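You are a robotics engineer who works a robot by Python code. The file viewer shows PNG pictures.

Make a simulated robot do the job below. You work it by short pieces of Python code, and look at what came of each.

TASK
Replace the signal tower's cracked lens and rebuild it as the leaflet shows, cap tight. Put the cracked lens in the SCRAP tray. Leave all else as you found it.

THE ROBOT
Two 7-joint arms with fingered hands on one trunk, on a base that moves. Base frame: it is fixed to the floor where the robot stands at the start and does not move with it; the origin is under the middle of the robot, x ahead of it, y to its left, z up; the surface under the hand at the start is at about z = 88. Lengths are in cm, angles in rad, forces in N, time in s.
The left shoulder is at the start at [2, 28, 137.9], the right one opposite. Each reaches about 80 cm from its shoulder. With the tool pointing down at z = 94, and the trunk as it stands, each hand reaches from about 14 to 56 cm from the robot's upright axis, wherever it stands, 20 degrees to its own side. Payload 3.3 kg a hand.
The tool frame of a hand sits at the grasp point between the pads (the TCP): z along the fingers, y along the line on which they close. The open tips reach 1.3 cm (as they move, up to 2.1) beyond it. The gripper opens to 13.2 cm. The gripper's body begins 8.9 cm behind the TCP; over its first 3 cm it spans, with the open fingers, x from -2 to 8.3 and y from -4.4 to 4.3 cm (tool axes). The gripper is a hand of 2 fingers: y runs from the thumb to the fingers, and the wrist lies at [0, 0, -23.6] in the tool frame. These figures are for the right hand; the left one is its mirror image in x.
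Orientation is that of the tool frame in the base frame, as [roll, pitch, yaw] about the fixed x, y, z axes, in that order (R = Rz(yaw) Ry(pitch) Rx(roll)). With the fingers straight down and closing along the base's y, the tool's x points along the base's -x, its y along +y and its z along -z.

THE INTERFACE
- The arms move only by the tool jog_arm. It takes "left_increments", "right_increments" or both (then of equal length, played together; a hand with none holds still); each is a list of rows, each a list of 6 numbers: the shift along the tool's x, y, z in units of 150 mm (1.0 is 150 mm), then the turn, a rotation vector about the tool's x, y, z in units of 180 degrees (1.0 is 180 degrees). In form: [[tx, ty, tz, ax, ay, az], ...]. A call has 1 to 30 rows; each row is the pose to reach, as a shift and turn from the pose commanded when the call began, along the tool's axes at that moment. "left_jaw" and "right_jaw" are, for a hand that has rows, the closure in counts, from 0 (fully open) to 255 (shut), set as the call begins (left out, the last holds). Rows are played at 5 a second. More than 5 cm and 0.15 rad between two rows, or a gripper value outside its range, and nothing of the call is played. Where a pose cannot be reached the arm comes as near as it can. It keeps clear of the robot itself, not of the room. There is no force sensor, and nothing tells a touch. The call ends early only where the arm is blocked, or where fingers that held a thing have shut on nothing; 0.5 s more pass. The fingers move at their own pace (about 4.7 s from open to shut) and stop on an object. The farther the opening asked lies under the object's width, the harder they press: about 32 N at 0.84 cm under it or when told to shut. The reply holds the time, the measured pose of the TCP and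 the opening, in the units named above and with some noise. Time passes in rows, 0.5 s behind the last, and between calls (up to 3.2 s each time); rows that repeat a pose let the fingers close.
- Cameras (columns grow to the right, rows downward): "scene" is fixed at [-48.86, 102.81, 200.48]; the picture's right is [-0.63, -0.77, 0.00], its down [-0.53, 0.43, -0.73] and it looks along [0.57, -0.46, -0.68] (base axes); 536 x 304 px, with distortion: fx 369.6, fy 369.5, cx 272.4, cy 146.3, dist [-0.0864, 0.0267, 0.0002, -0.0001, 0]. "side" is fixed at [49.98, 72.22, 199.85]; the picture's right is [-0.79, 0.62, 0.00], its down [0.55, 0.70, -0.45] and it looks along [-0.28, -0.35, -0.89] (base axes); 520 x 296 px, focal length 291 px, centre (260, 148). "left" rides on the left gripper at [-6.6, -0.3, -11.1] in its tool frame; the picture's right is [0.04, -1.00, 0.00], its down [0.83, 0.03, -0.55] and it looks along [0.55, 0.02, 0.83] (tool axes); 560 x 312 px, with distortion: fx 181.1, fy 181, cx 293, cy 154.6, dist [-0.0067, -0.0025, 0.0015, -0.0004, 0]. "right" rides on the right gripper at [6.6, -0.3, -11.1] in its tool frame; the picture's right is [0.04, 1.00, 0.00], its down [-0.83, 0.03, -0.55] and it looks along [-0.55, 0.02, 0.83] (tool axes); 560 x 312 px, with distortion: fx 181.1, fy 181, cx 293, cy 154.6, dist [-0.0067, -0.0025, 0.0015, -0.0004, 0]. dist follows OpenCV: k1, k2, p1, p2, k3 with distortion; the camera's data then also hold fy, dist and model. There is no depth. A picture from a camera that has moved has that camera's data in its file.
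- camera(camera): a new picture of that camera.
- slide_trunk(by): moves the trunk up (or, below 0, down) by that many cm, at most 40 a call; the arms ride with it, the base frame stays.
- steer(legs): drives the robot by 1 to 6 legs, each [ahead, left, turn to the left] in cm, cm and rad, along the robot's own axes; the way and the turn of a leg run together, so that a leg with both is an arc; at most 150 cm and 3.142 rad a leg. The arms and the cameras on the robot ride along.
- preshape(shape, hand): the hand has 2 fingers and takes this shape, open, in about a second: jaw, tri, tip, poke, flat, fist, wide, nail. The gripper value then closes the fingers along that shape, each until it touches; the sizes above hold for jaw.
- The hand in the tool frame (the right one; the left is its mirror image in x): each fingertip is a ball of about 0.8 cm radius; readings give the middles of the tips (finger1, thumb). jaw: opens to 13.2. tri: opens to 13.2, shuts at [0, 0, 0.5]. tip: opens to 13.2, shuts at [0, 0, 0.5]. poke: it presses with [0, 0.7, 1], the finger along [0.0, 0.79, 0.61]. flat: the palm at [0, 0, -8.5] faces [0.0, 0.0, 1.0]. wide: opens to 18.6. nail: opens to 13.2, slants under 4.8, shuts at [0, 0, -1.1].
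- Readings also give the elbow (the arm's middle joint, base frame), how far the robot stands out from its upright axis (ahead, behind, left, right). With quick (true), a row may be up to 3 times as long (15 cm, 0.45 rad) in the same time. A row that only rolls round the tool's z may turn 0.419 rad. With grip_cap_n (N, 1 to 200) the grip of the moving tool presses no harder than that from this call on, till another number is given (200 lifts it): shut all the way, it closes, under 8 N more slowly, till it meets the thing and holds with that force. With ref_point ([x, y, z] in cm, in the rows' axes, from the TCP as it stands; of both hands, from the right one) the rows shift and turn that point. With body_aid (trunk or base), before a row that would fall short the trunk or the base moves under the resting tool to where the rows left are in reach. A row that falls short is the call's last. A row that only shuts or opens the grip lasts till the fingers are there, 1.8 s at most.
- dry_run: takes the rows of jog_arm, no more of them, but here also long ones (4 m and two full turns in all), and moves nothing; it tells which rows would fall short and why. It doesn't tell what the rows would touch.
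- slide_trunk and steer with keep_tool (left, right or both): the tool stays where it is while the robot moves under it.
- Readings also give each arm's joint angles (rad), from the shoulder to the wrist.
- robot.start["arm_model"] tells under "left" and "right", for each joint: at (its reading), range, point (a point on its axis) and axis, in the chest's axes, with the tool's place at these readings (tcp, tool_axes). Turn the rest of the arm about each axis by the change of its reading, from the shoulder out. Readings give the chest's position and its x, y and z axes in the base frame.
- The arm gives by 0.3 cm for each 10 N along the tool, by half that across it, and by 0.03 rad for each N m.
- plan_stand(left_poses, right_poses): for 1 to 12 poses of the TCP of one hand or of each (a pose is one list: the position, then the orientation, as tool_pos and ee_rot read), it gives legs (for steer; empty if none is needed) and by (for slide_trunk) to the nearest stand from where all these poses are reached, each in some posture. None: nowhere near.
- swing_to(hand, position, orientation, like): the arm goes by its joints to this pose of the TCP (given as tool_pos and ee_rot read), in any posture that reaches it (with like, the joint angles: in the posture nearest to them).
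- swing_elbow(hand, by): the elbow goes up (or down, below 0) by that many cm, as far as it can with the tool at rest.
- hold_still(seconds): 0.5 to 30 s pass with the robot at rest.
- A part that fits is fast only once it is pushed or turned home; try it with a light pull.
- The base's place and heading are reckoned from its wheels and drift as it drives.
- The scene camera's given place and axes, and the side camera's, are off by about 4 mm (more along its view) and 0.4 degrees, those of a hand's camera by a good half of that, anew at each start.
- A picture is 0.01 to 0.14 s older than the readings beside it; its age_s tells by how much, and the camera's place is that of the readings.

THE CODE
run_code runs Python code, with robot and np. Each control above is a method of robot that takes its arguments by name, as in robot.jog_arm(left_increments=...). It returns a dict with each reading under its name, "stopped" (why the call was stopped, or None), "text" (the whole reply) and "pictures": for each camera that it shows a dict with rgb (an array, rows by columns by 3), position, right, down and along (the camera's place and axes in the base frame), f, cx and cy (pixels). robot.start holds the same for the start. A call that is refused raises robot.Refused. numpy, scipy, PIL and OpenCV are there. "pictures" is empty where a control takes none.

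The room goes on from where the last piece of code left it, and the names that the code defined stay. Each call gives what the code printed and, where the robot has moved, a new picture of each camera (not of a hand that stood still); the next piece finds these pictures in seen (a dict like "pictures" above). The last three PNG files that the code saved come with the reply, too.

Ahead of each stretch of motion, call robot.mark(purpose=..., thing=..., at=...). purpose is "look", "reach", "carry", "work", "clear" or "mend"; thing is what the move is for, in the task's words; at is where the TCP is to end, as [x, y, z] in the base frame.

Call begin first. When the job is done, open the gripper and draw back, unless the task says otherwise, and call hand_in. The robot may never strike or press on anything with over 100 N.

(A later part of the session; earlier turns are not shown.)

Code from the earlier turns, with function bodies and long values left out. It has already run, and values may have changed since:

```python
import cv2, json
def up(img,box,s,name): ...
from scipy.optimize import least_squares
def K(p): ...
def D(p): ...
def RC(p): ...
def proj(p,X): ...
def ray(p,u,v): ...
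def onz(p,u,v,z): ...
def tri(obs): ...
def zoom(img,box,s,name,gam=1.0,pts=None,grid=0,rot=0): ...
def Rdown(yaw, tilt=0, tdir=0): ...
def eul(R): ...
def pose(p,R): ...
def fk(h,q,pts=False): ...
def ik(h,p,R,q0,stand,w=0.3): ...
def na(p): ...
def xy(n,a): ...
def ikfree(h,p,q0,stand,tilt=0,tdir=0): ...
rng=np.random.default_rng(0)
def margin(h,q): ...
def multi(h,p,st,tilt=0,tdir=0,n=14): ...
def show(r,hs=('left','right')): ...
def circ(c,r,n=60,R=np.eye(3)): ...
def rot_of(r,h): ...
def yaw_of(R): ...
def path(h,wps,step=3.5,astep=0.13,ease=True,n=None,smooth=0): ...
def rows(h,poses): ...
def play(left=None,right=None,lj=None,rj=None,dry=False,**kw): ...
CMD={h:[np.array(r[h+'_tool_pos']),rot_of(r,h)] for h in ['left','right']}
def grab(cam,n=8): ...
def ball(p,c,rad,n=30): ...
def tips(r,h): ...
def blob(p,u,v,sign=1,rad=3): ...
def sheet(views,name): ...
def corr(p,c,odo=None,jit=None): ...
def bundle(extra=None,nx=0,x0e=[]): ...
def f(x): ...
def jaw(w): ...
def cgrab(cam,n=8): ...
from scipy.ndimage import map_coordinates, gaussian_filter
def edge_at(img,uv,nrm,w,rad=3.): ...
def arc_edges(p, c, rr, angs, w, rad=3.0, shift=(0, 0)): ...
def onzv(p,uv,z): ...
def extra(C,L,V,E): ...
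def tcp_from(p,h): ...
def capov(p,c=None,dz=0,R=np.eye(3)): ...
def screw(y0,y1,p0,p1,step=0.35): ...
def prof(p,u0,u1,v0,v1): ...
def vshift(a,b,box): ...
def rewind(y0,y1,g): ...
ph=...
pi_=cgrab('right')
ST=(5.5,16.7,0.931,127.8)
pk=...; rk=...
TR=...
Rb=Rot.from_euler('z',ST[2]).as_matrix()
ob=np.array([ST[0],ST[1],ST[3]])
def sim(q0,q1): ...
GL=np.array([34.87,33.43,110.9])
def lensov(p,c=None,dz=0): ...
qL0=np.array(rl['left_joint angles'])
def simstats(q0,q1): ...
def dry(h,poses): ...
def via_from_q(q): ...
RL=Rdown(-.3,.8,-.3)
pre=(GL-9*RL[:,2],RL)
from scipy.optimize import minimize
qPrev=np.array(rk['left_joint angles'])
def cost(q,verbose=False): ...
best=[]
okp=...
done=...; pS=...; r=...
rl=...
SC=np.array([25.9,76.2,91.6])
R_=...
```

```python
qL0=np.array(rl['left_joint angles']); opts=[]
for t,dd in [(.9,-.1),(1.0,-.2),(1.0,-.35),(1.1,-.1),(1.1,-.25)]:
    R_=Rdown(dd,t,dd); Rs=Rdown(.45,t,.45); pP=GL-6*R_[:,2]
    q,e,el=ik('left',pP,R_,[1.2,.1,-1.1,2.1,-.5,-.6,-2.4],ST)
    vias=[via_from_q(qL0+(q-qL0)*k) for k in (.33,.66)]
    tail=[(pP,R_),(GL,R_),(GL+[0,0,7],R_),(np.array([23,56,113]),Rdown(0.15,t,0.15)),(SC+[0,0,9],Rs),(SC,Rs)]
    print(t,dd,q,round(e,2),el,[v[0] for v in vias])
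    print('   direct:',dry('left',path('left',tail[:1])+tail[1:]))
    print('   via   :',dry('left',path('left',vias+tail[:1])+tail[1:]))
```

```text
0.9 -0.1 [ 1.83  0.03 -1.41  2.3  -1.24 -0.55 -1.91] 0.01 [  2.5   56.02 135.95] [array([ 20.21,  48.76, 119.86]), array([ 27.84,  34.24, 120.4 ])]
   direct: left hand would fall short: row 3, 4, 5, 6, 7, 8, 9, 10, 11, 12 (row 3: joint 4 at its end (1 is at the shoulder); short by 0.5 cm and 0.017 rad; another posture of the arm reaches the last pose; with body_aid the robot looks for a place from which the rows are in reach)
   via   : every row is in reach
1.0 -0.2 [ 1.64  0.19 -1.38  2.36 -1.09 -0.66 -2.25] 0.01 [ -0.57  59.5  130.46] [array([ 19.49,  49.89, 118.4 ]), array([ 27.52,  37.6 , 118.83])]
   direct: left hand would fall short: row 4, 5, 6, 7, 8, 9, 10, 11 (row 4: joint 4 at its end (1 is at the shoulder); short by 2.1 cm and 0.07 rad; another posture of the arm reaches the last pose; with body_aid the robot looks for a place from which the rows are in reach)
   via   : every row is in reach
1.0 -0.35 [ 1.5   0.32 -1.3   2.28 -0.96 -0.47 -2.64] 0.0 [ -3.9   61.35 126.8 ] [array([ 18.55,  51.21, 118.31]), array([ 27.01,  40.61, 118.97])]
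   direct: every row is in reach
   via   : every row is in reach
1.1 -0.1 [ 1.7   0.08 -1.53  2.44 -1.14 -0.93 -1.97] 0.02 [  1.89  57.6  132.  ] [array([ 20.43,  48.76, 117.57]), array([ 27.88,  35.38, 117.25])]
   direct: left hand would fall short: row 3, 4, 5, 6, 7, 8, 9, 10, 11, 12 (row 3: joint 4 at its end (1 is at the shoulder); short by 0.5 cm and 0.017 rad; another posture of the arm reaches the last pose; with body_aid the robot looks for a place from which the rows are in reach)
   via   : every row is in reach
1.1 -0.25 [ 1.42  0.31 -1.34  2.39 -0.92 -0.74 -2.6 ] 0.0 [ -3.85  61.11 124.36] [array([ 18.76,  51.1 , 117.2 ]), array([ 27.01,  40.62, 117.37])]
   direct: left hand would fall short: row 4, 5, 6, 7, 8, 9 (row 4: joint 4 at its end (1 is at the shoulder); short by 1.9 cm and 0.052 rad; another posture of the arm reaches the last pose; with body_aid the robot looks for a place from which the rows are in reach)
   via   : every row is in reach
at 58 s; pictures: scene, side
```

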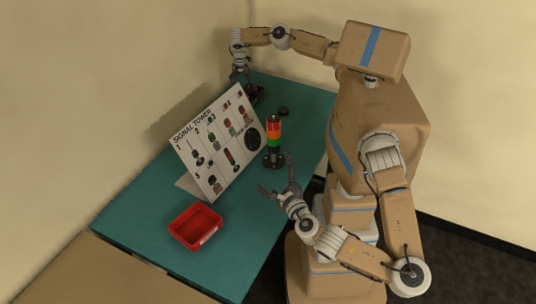

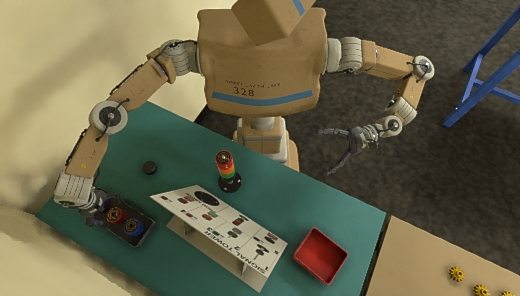

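```python
TL,DL=1.0,-.35; RL=Rdown(DL,TL,DL); pP=GL-6*RL[:,2]
robot.mark(purpose='reach',thing='cracked red lens',at=[float(x) for x in GL])
r=play(left=path('left',[(pP,RL)]),lj=jaw(7.8)); rm=r
pm=cgrab('left'); print(tcp_from(pm,'left')[0],r['left_elbow'],r['left_fingertips'])
zoom(pm['rgb'],(200,30,390,220),6,'a.png',.6,grid=10,pts=np.vstack([lensov(pm)]+[ball(pm,t,.82) for t in tips(r,'left')]))
```

```text
left pos [30.08, 34.99, 114.09] err [-0.05 -0.17 -0.05] roterr [0.001, 0.001, 0.004] w 7.69 q [1.35, 0.24, -1.09, 2.3, -1.22, -0.51, -2.62]
[ 30.27  35.05 113.99] [-2.38, 60.23, 122.58] [[-0.04, 4.68, 0.53], [0.01, -4.72, 0.43]]
at 60 s; pictures: scene, left, side, a.png
```

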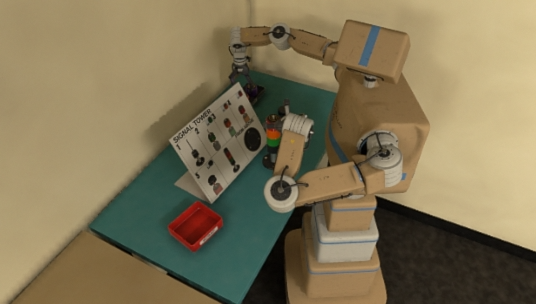

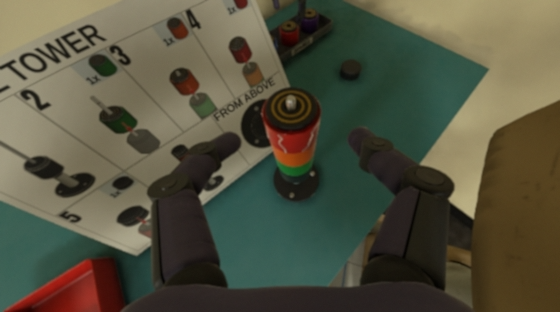

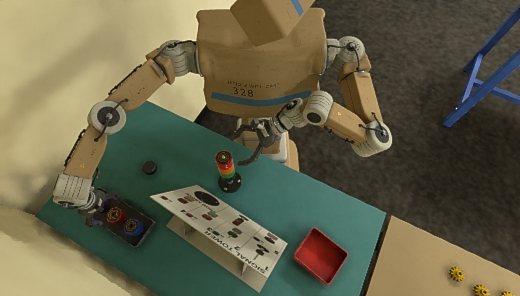

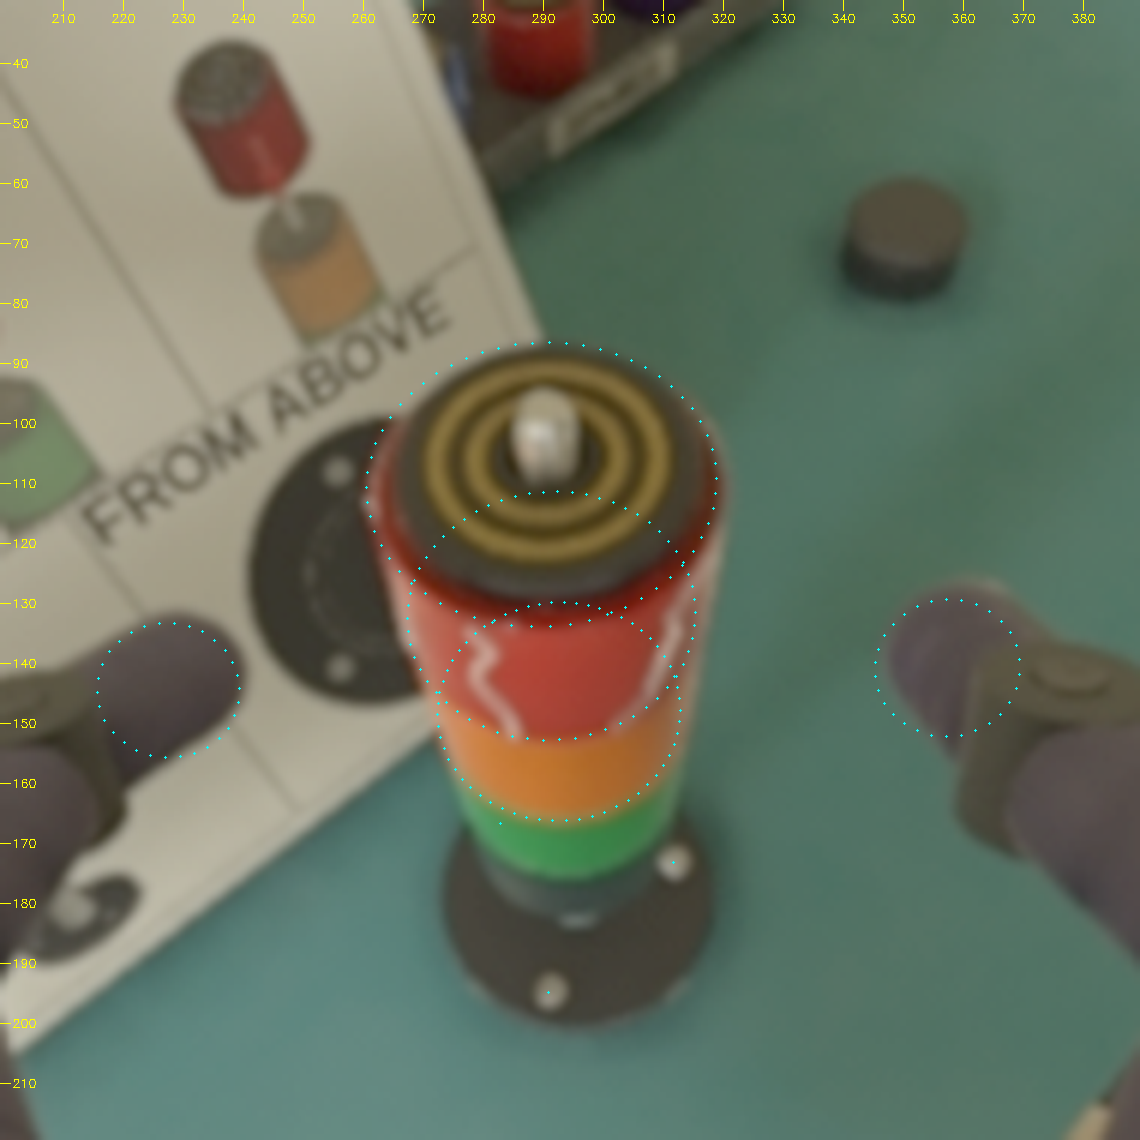

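```python
GL=np.array([34.87,33.43,110.5])-.5*RL[:,2]
r=play(left=path('left',[(GL+[0.03,.14,.05],RL)],step=2.2)); pn=cgrab('left'); print(GL,tcp_from(pn,'left')[0])
r=play(left=[tuple(CMD['left'])]*2,lj=255,grip_cap_n=16); rn=r
pn2=cgrab('left'); print(tcp_from(pn2,'left')[0],r['left_fingertips'])
zoom(pn2['rgb'],(200,50,390,220),6,'a.png',.6,grid=10,pts=np.vstack([lensov(pn2)]+[ball(pn2,t,.82) for t in tips(r,'left')]))
zoom(cgrab('side')['rgb'],(200,115,280,200),10,'b.png',.7,grid=10)
```

```text
left pos [34.48, 33.62, 110.53] err [-0.02 -0.09 -0.29] roterr [-0.002, 0.001, 0.001] w 7.69 q [1.23, 0.13, -1.17, 2.1, -1.09, -0.61, -2.88]
[ 34.47  33.57 110.77] [ 34.59  33.54 110.63]
left pos [34.47, 33.62, 110.52] err [-0.03 -0.09 -0.3 ] roterr [-0.003, -0.001, 0.004] w 4.91 q [1.23, 0.13, -1.17, 2.1, -1.09, -0.61, -2.88]
[ 34.6   33.55 110.61] [[0.0, 3.26, 0.51], [0.01, -3.19, 0.38]]
at 63 s; pictures: scene, left, side, a.png, b.png
```

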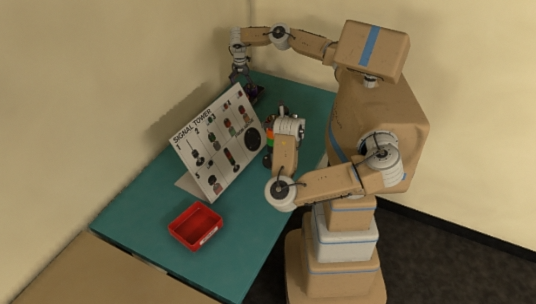

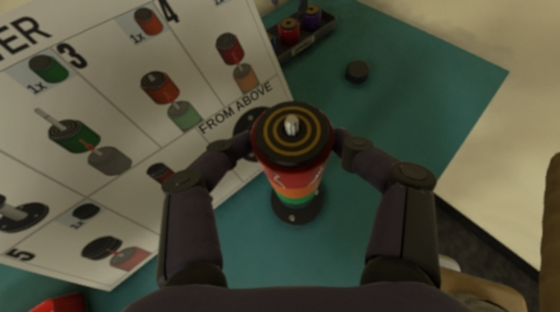

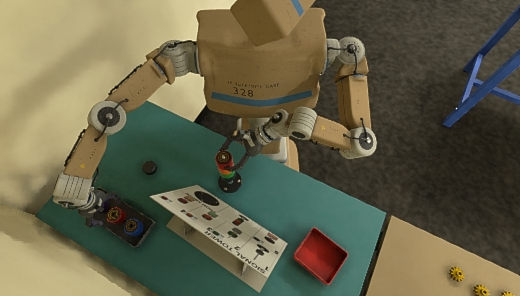

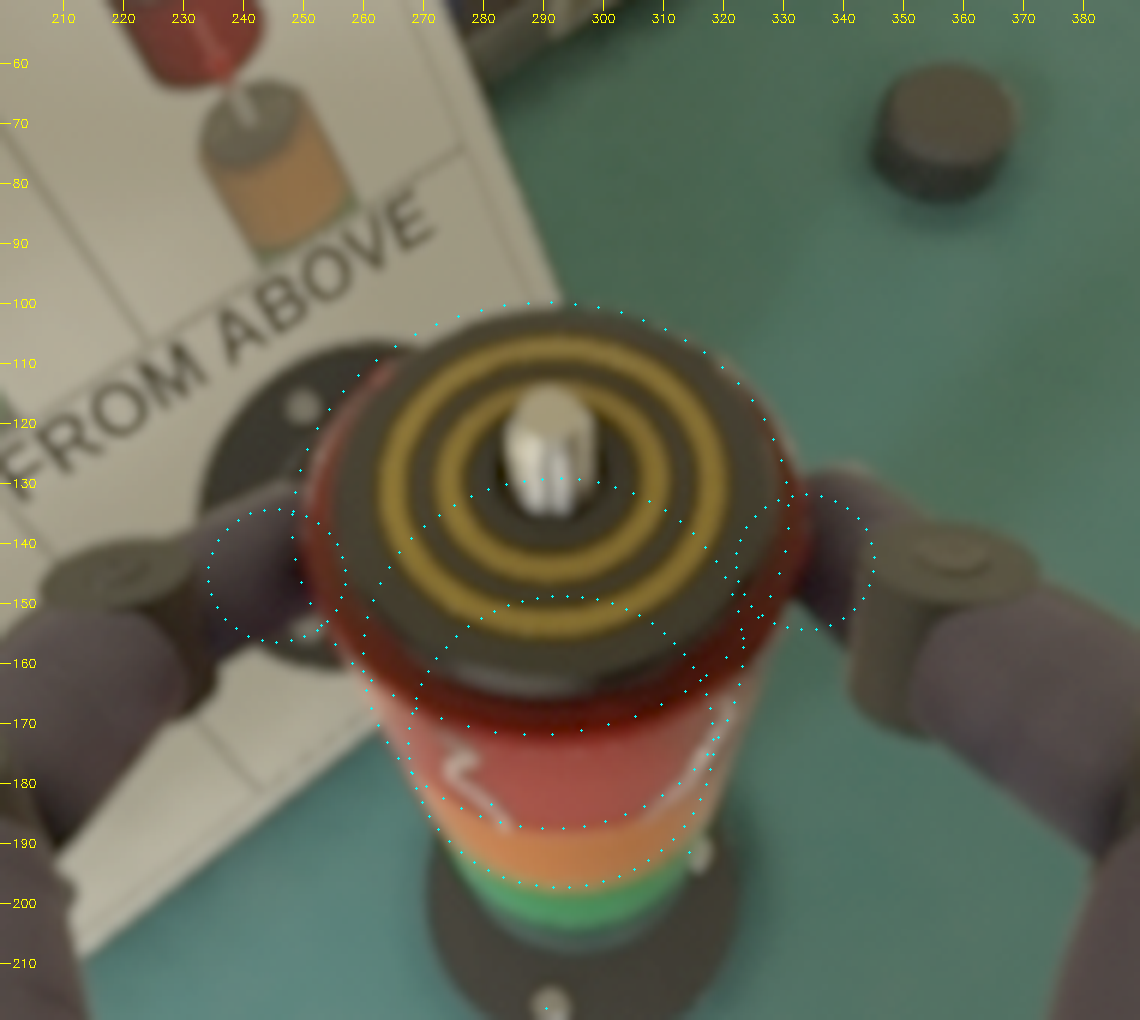

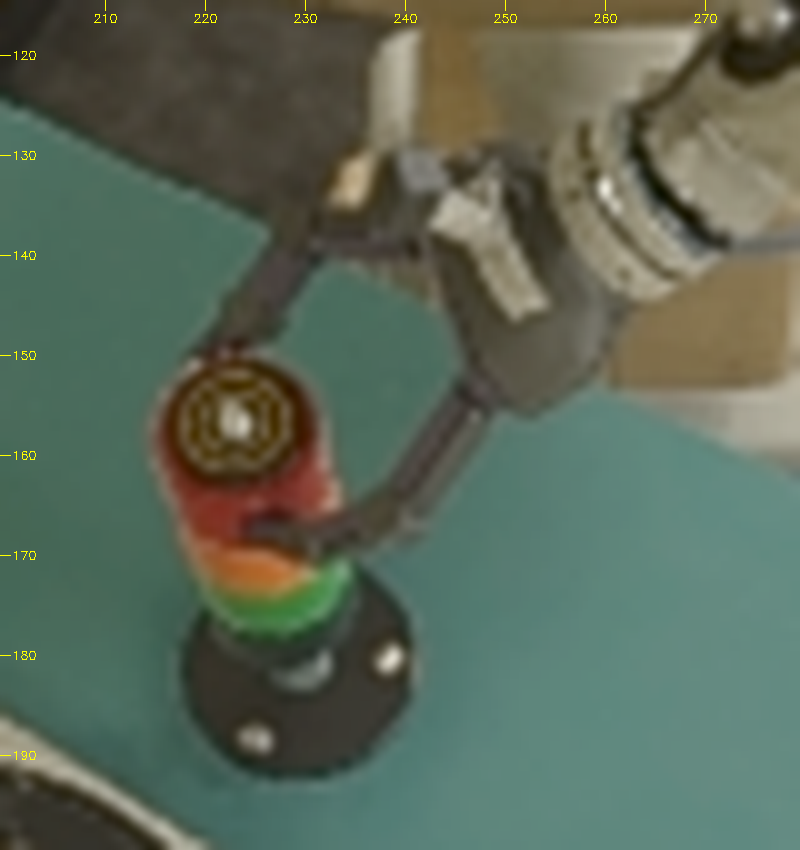

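```python
robot.mark(purpose='carry',thing='cracked red lens (to the SCRAP tray)',at=[25.6,76.0,91.3])
g=CMD['left'][0].copy()
print(dry('left',path('left',[(g+[0,0,7.8],RL)],n=6,ease=False)))
r=play(left=path('left',[(g+[0,0,1.2],RL)],n=2,ease=False)); po=cgrab('left')
sh_=vshift(pn2['img'],po['img'],(262,138,322,160)); print('lens shift in hand',sh_)
if r['left_tool_pos'][2]>g[2]+1.2-.6 and abs(sh_).max()<2:
    r=play(left=path('left',[(g+[0,0,7.8],RL)],n=6,ease=False)); po=cgrab('left')
ro=r; print(tcp_from(po,'left')[0],vshift(pn2['img'],po['img'],(262,138,322,160)))
zoom(po['rgb'],(200,50,390,250),5,'a.png',.6,grid=10)
zoom(cgrab('side')['rgb'],(200,115,280,200),10,'b.png',.7,grid=10)
```

```text
every row is in reach
left pos [34.6, 33.66, 111.89] err [ 0.1  -0.05 -0.13] roterr [-0.004, -0.001, 0.003] w 4.88 q [1.27, 0.12, -1.15, 2.1, -1.12, -0.59, -2.82]
lens shift in hand [-0.15 -0.02]
left pos [34.51, 33.71, 118.65] err [ 0.01 -0.    0.03] roterr [-0.003, -0.0, 0.004] w 4.88 q [1.52, 0.1, -1.1, 2.1, -1.19, -0.43, -2.59]
[ 34.49  33.5  118.6 ] [-0.13  0.01]
at 66 s; pictures: scene, left, side, a.png, b.png
```

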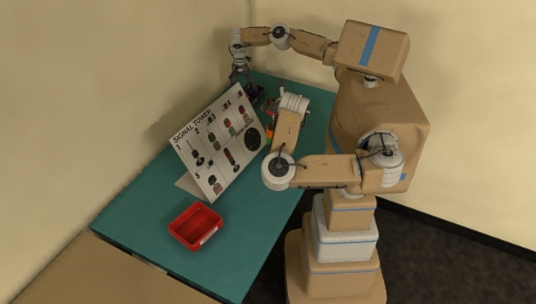

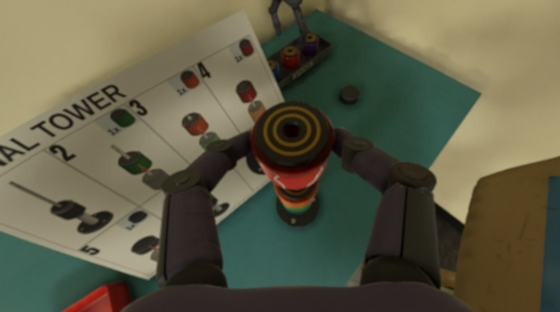

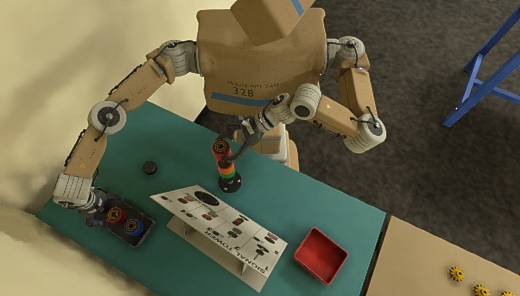

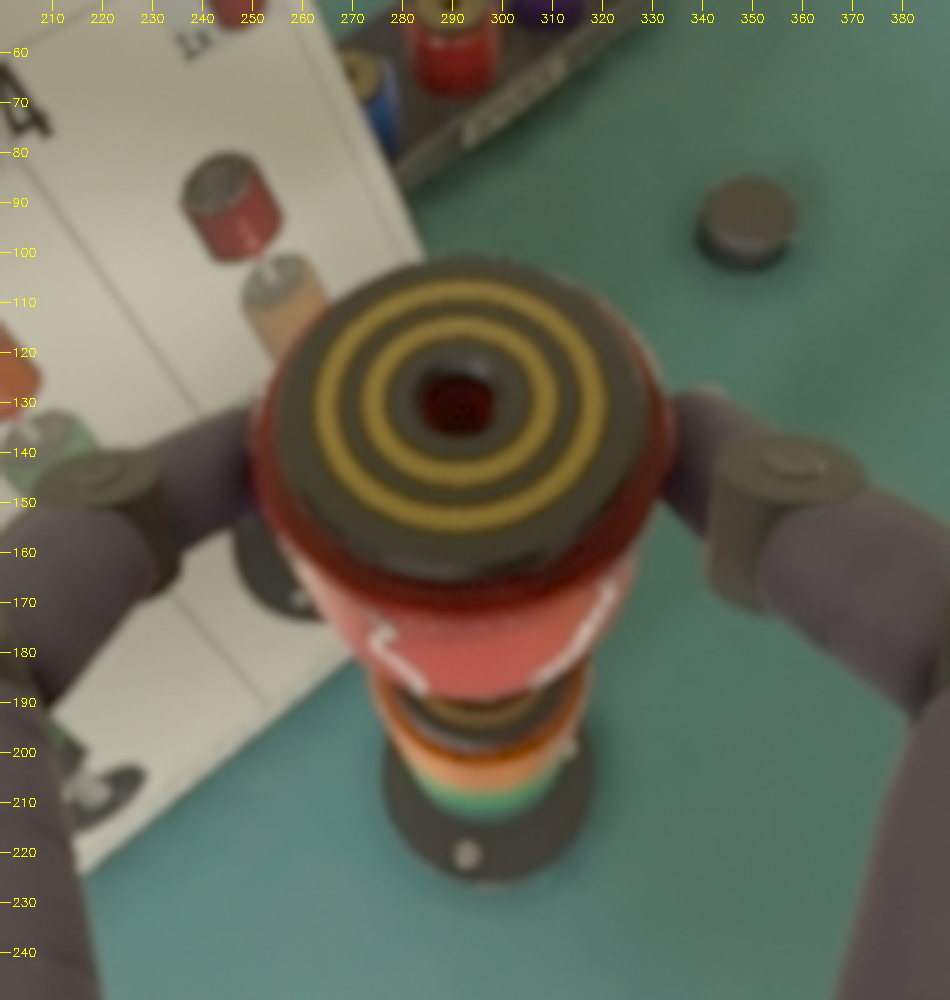

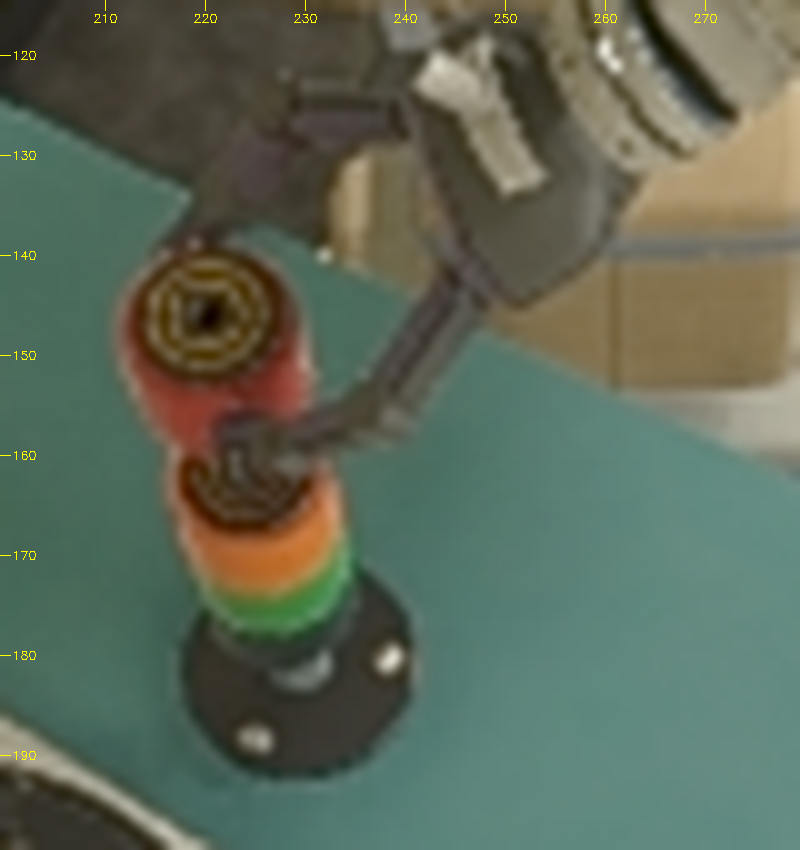

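```python
def ring_pts(p,c,radii,R=np.eye(3),n=48,hw=.3):
    img=p['img']; g=img[...,0]+img[...,1]-1.2*img[...,2]; out=[]
    t=np.linspace(0,2*np.pi,n,endpoint=False); e=np.c_[np.cos(t),np.sin(t),0*t]@R.T; ds=np.linspace(-hw,hw,31)
    for rr in radii:
        pts=[]
        for k in range(n):
            uv=proj(p,np.array(c)+(rr+ds)[:,None]*e[k]); v=map_coordinates(g,[uv[:,1],uv[:,0]],order=1)
            w=np.clip(v-(v.min()+.45*(v.max()-v.min())),0,None)+1e-9; pts.append((uv*w[:,None]).sum(0)/w.sum())
        out.append(np.array(pts))
    return out
def ring_fit_z(p,uv0,z,radii=(1.07,1.68)):
    c=onz(p,*uv0,z); radii=np.array(radii,float)
    for it in range(4):
        pts=ring_pts(p,c,radii)
        s=least_squares(lambda x:np.concatenate([np.linalg.norm(onzv(p,q,z)[0][:,:2]-x[:2],axis=1)-x[2+i] for i,q in enumerate(pts)]),[*c[:2],*radii],loss='soft_l1',f_scale=.02)
        c=np.r_[s.x[:2],z]; radii=s.x[2:]
    return c,radii,np.std(s.fun),pts
np.set_printoptions(precision=3)
pk2=cgrab('right')
for z in (92.8,93.0,93.3): print('spare',ring_fit_z(pk,(288.3,119),z)[:3],ring_fit_z(pk2,(288.3,119),z)[:3])
for z in (112.2,112.4,112.6): print('tower',ring_fit_z(pm,(290.7,106),z)[:3],ring_fit_z(pn,(291.5,129),z)[:3])
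print('blue',tri([(pk,287.6,190.3),(pi_,44,263),(ph,58,252)]))
print(tcp_from(pk,'right')[0],tcp_from(pk2,'right')[0],r['right_tool_pos'],CMD['right'][0])
zoom(pi_['rgb'],(0,200,130,290),8,'a.png',.6,grid=10); zoom(ph['rgb'],(0,190,130,280),8,'b.png',.6,grid=10)
```

```text
spare (array([76.962, 19.195, 92.8  ]), array([1.105, 1.713]), np.float64(0.0035761642031010314)) (array([76.861, 19.448, 92.8  ]), array([1.123, 1.739]), np.float64(0.003404438770342476))
spare (array([76.992, 19.115, 93.   ]), array([1.09, 1.69]), np.float64(0.0035536571891719047)) (array([76.894, 19.369, 93.   ]), array([1.108, 1.716]), np.float64(0.003385403795558037))
spare (array([77.036, 18.996, 93.3  ]), array([1.067, 1.655]), np.float64(0.0034961757803363826)) (array([76.943, 19.251, 93.3  ]), array([1.086, 1.682]), np.float64(0.0033393829388064767))
tower (array([ 34.887,  33.31 , 112.2  ]), array([1.086, 1.691]), np.float64(0.041302366963812016)) (array([ 34.863,  33.276, 112.2  ]), array([1.101, 1.707]), np.float64(0.03652292156110157))
tower (array([ 34.733,  33.36 , 112.4  ]), array([1.069, 1.665]), np.float64(0.041603845887478584)) (array([ 34.745,  33.313, 112.4  ]), array([1.078, 1.673]), np.float64(0.036744191292064035))
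tower (array([ 34.579,  33.411, 112.6  ]), array([1.053, 1.64 ]), np.float64(0.04194271763730855)) (array([ 34.627,  33.351, 112.6  ]), array([1.056, 1.639]), np.float64(0.03700880858410541))
blue (array([73.648, 27.034, 93.051]), [0.21, 0.1, 0.11])
[76.719 19.192 96.738] [76.863 19.432 96.943] [76.94, 19.36, 96.8] [76.712 19.009 97.   ]
at 66 s; pictures: a.png, b.png
```

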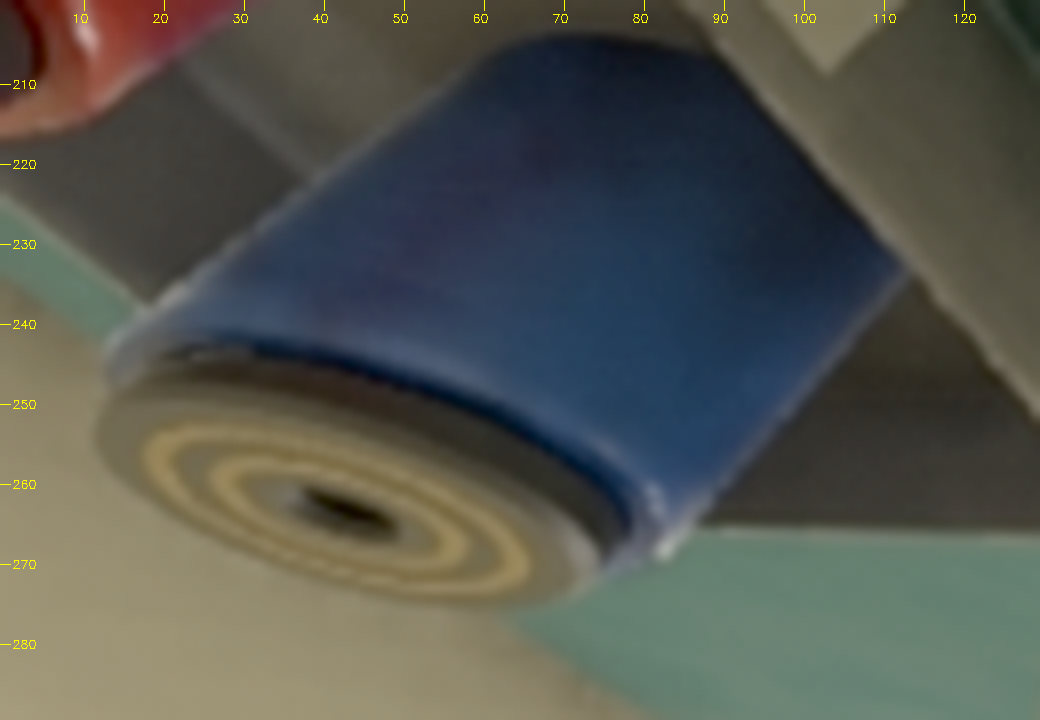

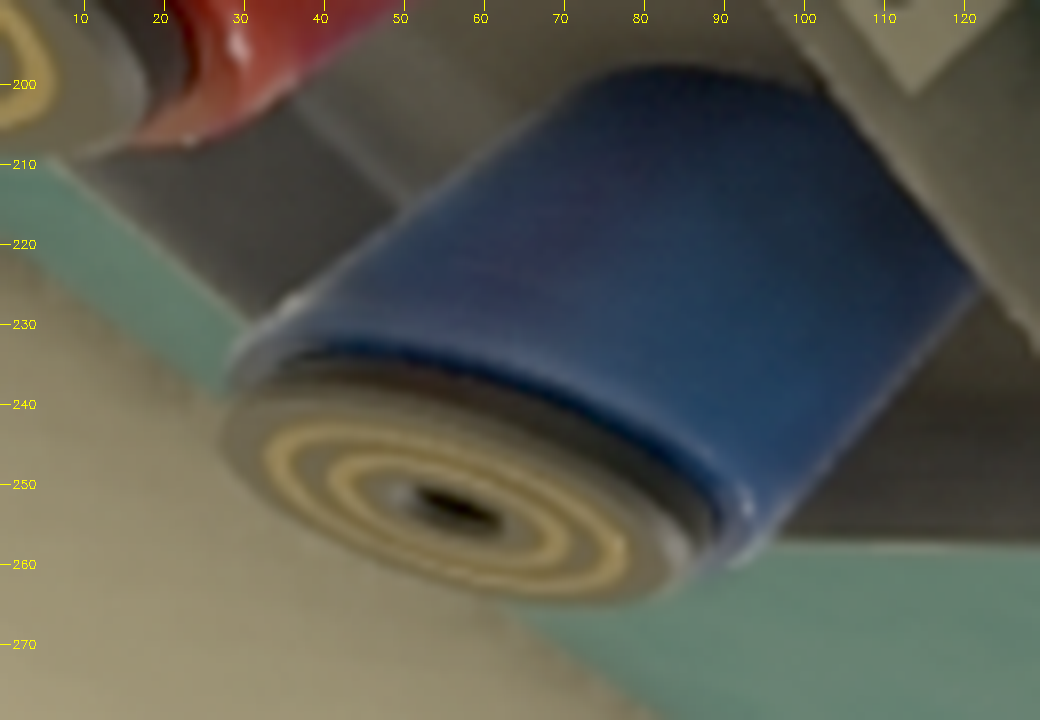

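```python
np.set_printoptions(precision=2)
Rs=Rdown(.28,TL,.28); SCt=np.array([25.9,76.3,0])-.5*Rs[:,2]*[1,1,0]
pl_=path('left',[([29.5,41,118.6],Rdown(-.2,TL,-.2)),([24.5,58,111],Rdown(.05,TL,.05)),(SCt+[-.3,-2,100.5],Rs),(SCt+[0,0,96.5],Rs)],step=4,smooth=1.0)
SP=np.array([76.93,19.22])
pr_=path('right',[([76.87,19.05,95],Rdown(1.95)),([76.87,19.05,92.2],Rdown(1.95))],n=len(pl_))
t1,t2=dry('left',pl_+[(SCt+[0,0,91],Rs)]),dry('right',pr_); print(len(pl_),t1,t2)
if 'every' in t1 and 'every' in t2:
    r=play(left=pl_,right=pr_,rj=jaw(6.8)); rp=r
    pq=cgrab('left'); pr=cgrab('right'); print(tcp_from(pr,'right')[0])
    RR=np.array([1.095,1.70])
    c,rad,sd_,_=ring_fit_z(pr,proj(pr,[*SP,93.05])[0],93.05); print(c,np.round(rad,3).tolist(),sd_)
    zoom(pq['rgb'],(170,70,410,280),5,'a.png',.6,grid=10,pts=proj(pq,TR))
    zoom(pr['rgb'],(200,50,390,220),6,'b.png',.55,grid=10,pts=np.vstack([ball(pr,t,.82) for t in tips(r,'right')]))
```

```text
14 every row is in reach every row is in reach
left pos [25.36, 76.23, 96.56] err [-0.14  0.05  0.06] roterr [-0.001, 0.004, -0.003] w 4.88 q [1.56, 0.68, -2.23, 1.46, 0.09, -0.1, -3.01]
right pos [76.96, 19.08, 92.14] err [ 0.09  0.03 -0.06] roterr [-0.003, -0.002, -0.001] w 6.7 q [1.61, 0.66, -2.36, 0.53, -1.13, 0.65, -1.0]
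[76.95 18.91 92.27]
[76.81 19.09 93.05] [1.118, 1.73] 0.003466526831694405
at 70 s; pictures: scene, right, left, side, a.png, b.png
```

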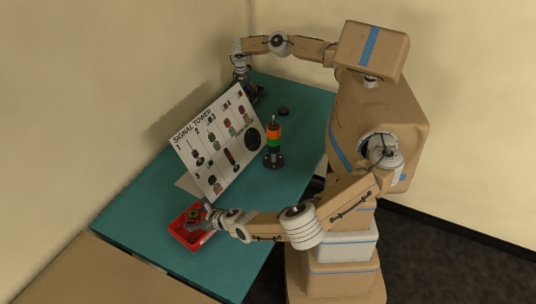

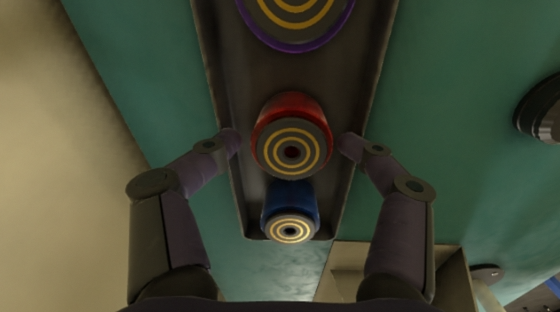

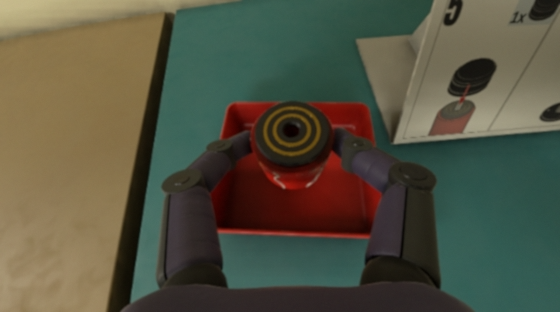

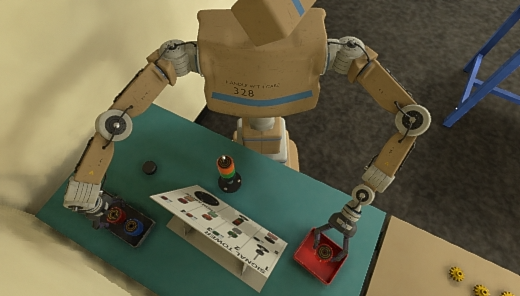

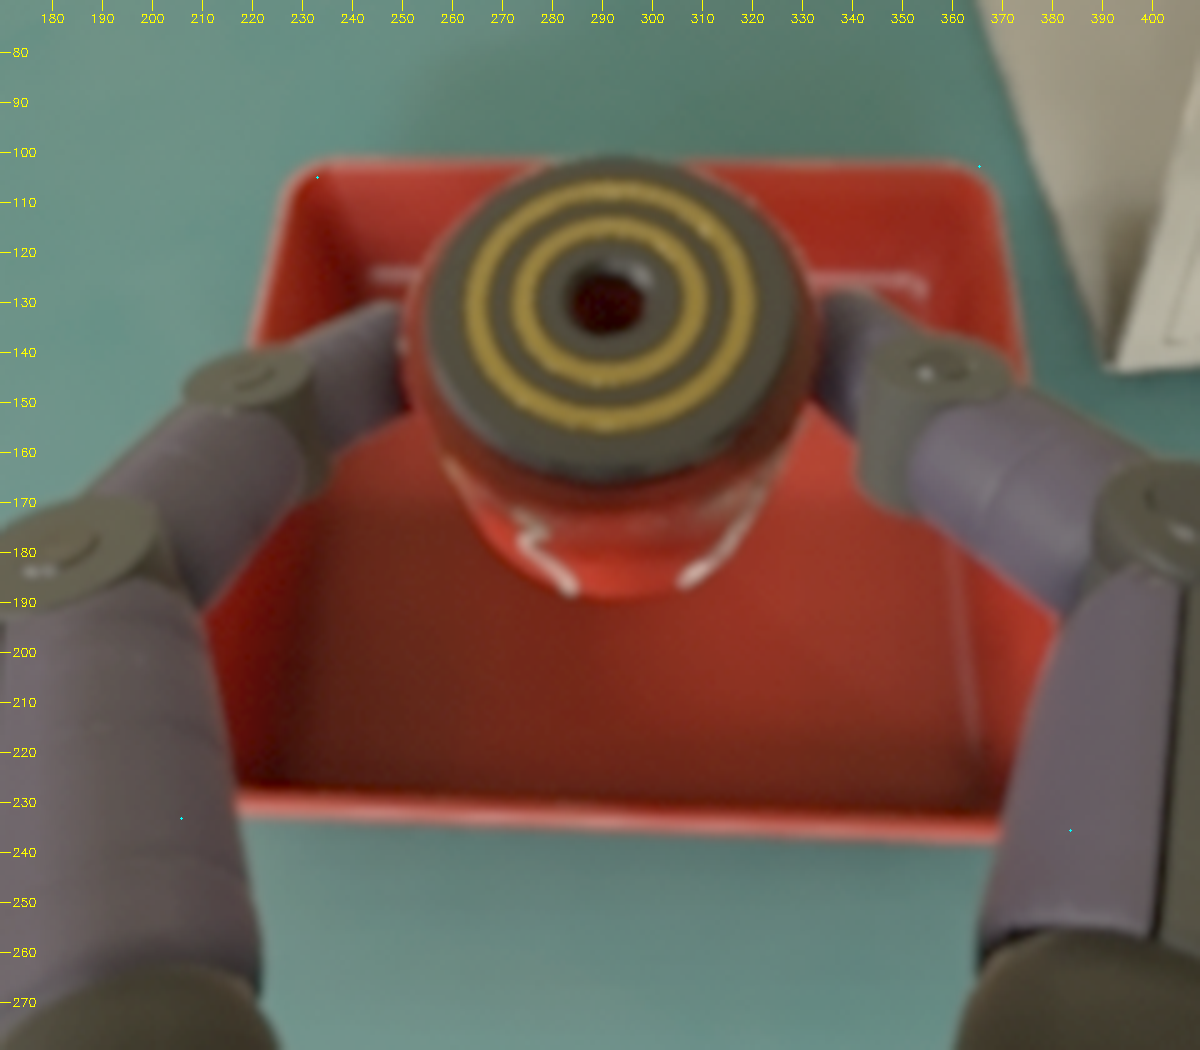

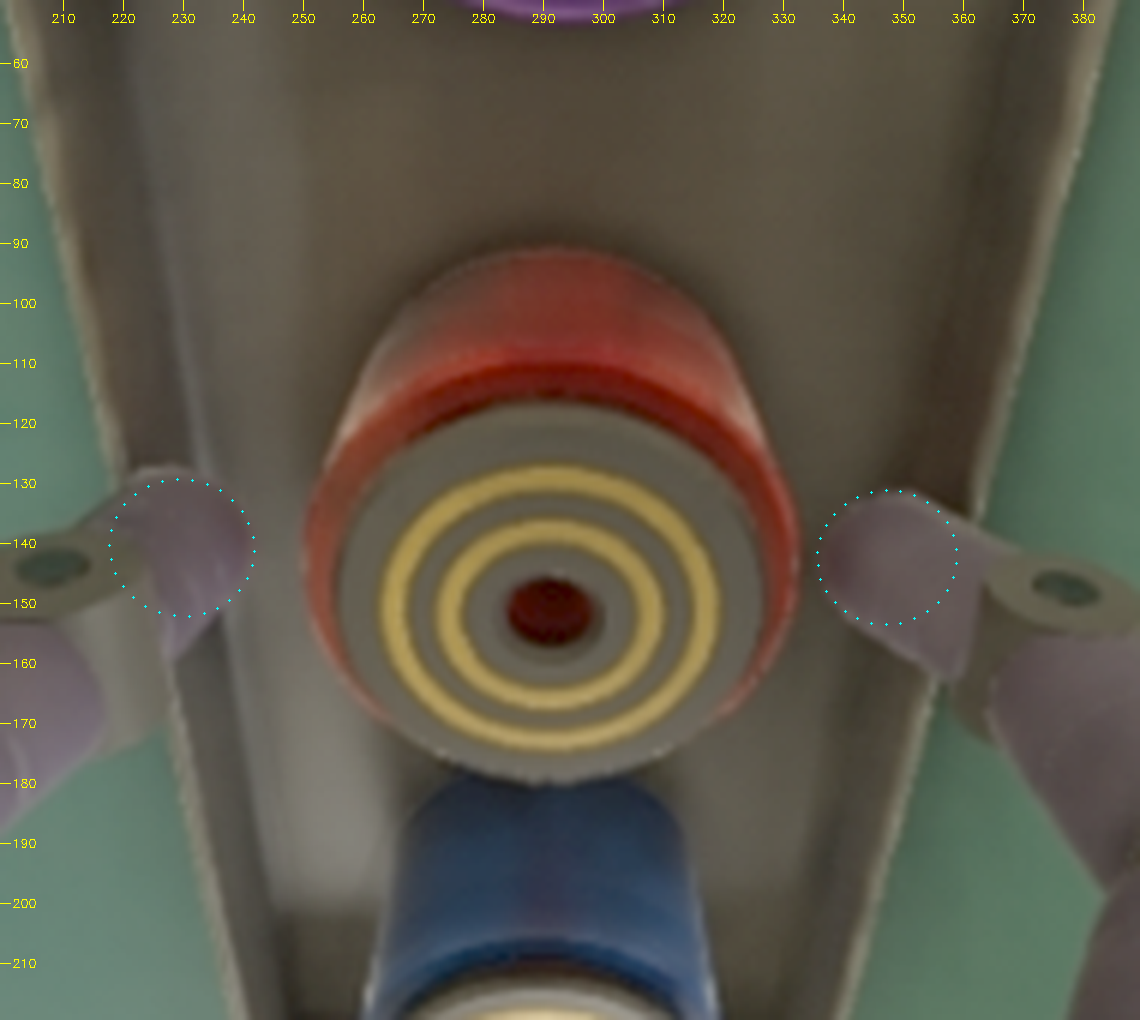

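```python
Rs=Rdown(.36,TL,.36)
pl_=path('left',[(SCt+[0,-.3,92.4],Rs)],n=3,ease=False)+[(SCt+[0,-.3,91.6],Rs),(SCt+[0,-.3,91.1],Rs)]
print(dry('left',pl_))
r=play(left=pl_,right=path('right',[([76.77,19.1,92.15],Rdown(1.95))],n=5)); rq=r
pq=cgrab('left'); pr=cgrab('right'); print(tcp_from(pq,'left')[0],vshift(po['img'],pq['img'],(262,105,322,160)))
def lens_in_hand(p,h='right',z0=-.95):
    t,R=tcp_from(p,h); z=t[2]-z0
    for it in range(3):
        c,rad,sd_,pts=ring_fit_z(p,proj(p,[*t[:2],z])[0] if it==0 else proj(p,c)[0],z); z=p['position'][2]+(z-p['position'][2])*RR.sum()/rad.sum()
    return R.T@(c-t),c
print(lens_in_hand(pr))
zoom(pq['rgb'],(150,50,430,300),4,'a.png',.6,grid=10,pts=proj(pq,TR))
zoom(cgrab('scene')['rgb'],(155,180,265,270),9,'b.png',.6,grid=10)
```

```text
every row is in reach
left pos [25.35, 75.94, 91.46] err [-0.15  0.06  0.36] roterr [0.003, -0.002, -0.003] w 4.89 q [1.41, 0.62, -2.22, 1.38, 0.19, -0.2, -3.03]
right pos [76.91, 19.03, 92.08] err [ 0.14 -0.07 -0.07] roterr [-0.002, -0.0, -0.001] w 6.7 q [1.61, 0.67, -2.35, 0.55, -1.13, 0.64, -1.0]
[25.37 75.86 91.34] [-0.24 -0.12]
(array([-0.03, -0.07, -1.06]), array([76.92, 19.17, 93.11]))
at 71 s; pictures: scene, left, side, a.png, b.png
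```

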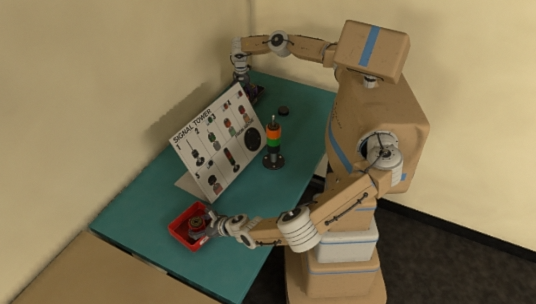

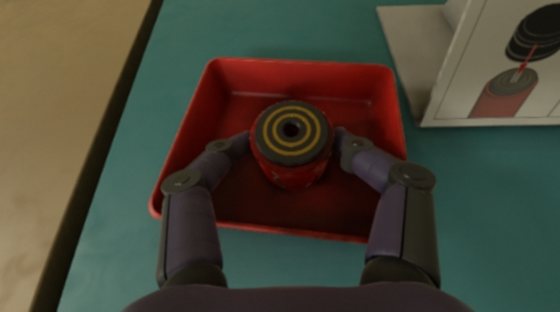

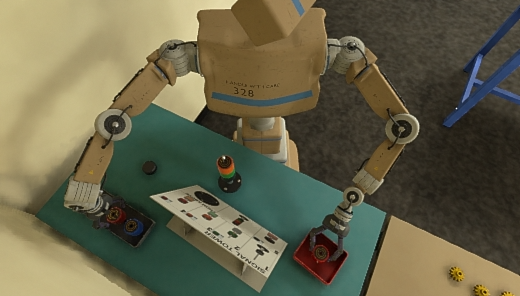

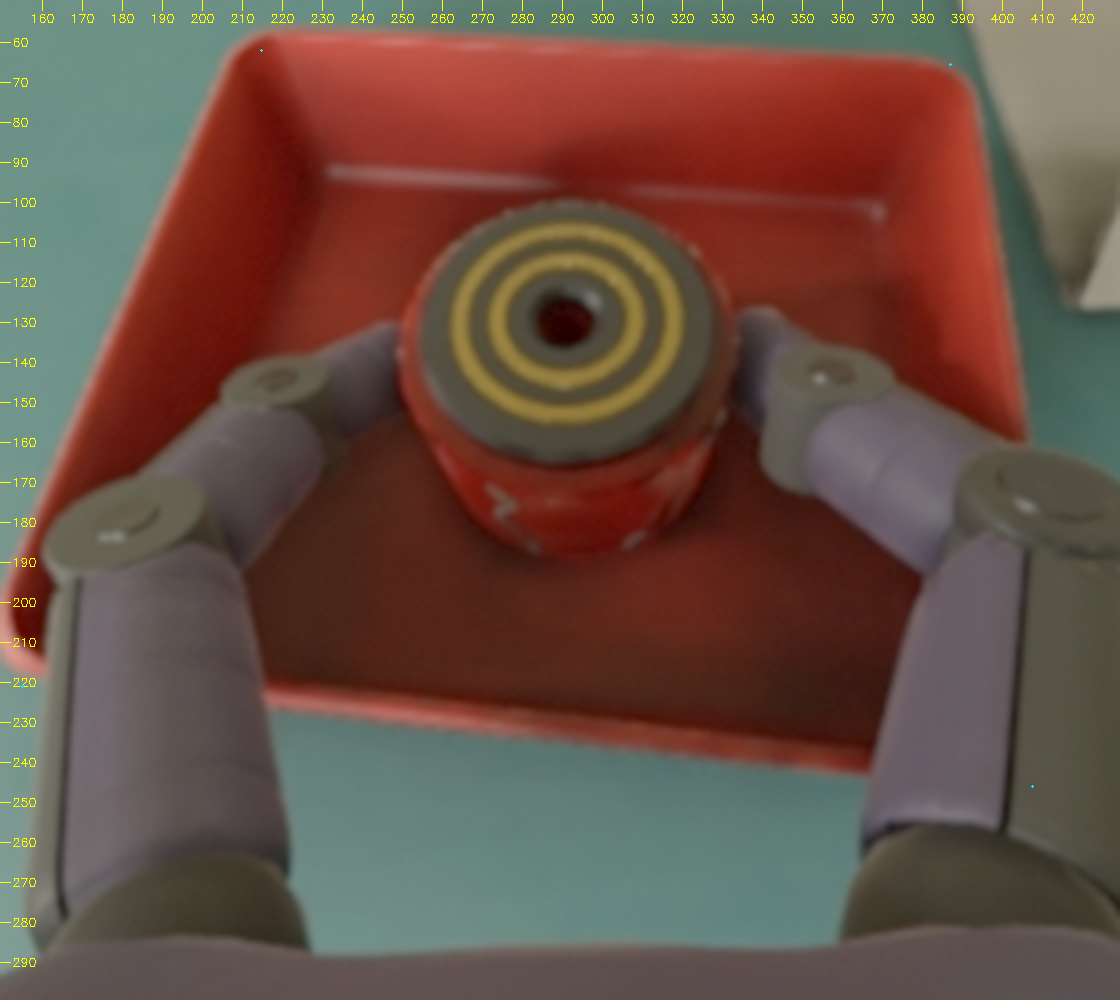

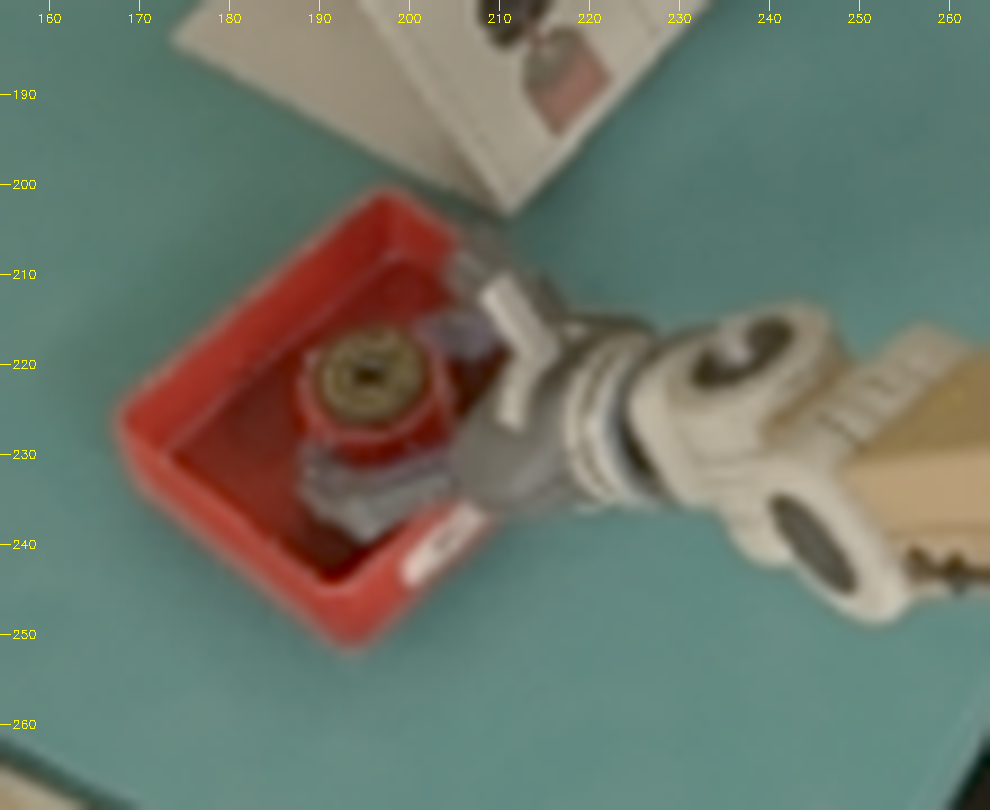

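```python
robot.mark(purpose='clear',thing='cracked red lens (in the SCRAP tray)',at=[float(x) for x in SCt+[0,-.3,91.35]])
r=play(left=[(SCt+[0,-.3,91.35],Rs)]*2,right=[tuple(CMD['right'])]*2,lj=jaw(7.4),rj=255,grip_cap_n=18); rr_=r
ps=cgrab('right'); print(lens_in_hand(ps),r['right_fingertips'],vshift(pr['img'],ps['img'],(262,125,322,176)))
zoom(ps['rgb'],(200,50,390,220),6,'a.png',.55,grid=10)
RW=Rdown(-.35,1.15,-.35); LW=np.array([14,57,106.])
plw=path('left',[(SCt+[-2.5,-1.2,96],Rs),(SCt+[-6.5,-6,102],Rdown(.2,1.05,.2)),(LW,RW)],smooth=.6)
print(dry('left',plw))
```

```text
left pos [25.34, 75.91, 91.32] err [-0.16  0.03 -0.03] roterr [0.002, 0.001, -0.007] w 6.63 q [1.41, 0.62, -2.22, 1.38, 0.18, -0.2, -3.02]
right pos [76.91, 19.05, 92.05] err [ 0.14 -0.05 -0.1 ] roterr [-0.003, -0.001, -0.001] w 5.41 q [1.61, 0.66, -2.35, 0.54, -1.13, 0.64, -1.0]
(array([-0.03, -0.04, -1.07]), array([76.89, 19.18, 93.11])) [[-0.03, 3.55, 0.5], [0.04, -3.5, 0.43]] [0.49 0.16]
left hand would fall short: row 5, 6, 7, 8, 9, 10 (row 5: joint 3, 7 at its end (1 is at the shoulder); short by 3.2 cm and 0.07 rad; another posture of the arm reaches the last pose; with body_aid the robot looks for a place from which the rows are in reach)
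at 72 s; pictures: scene, right, left, side, a.png
```

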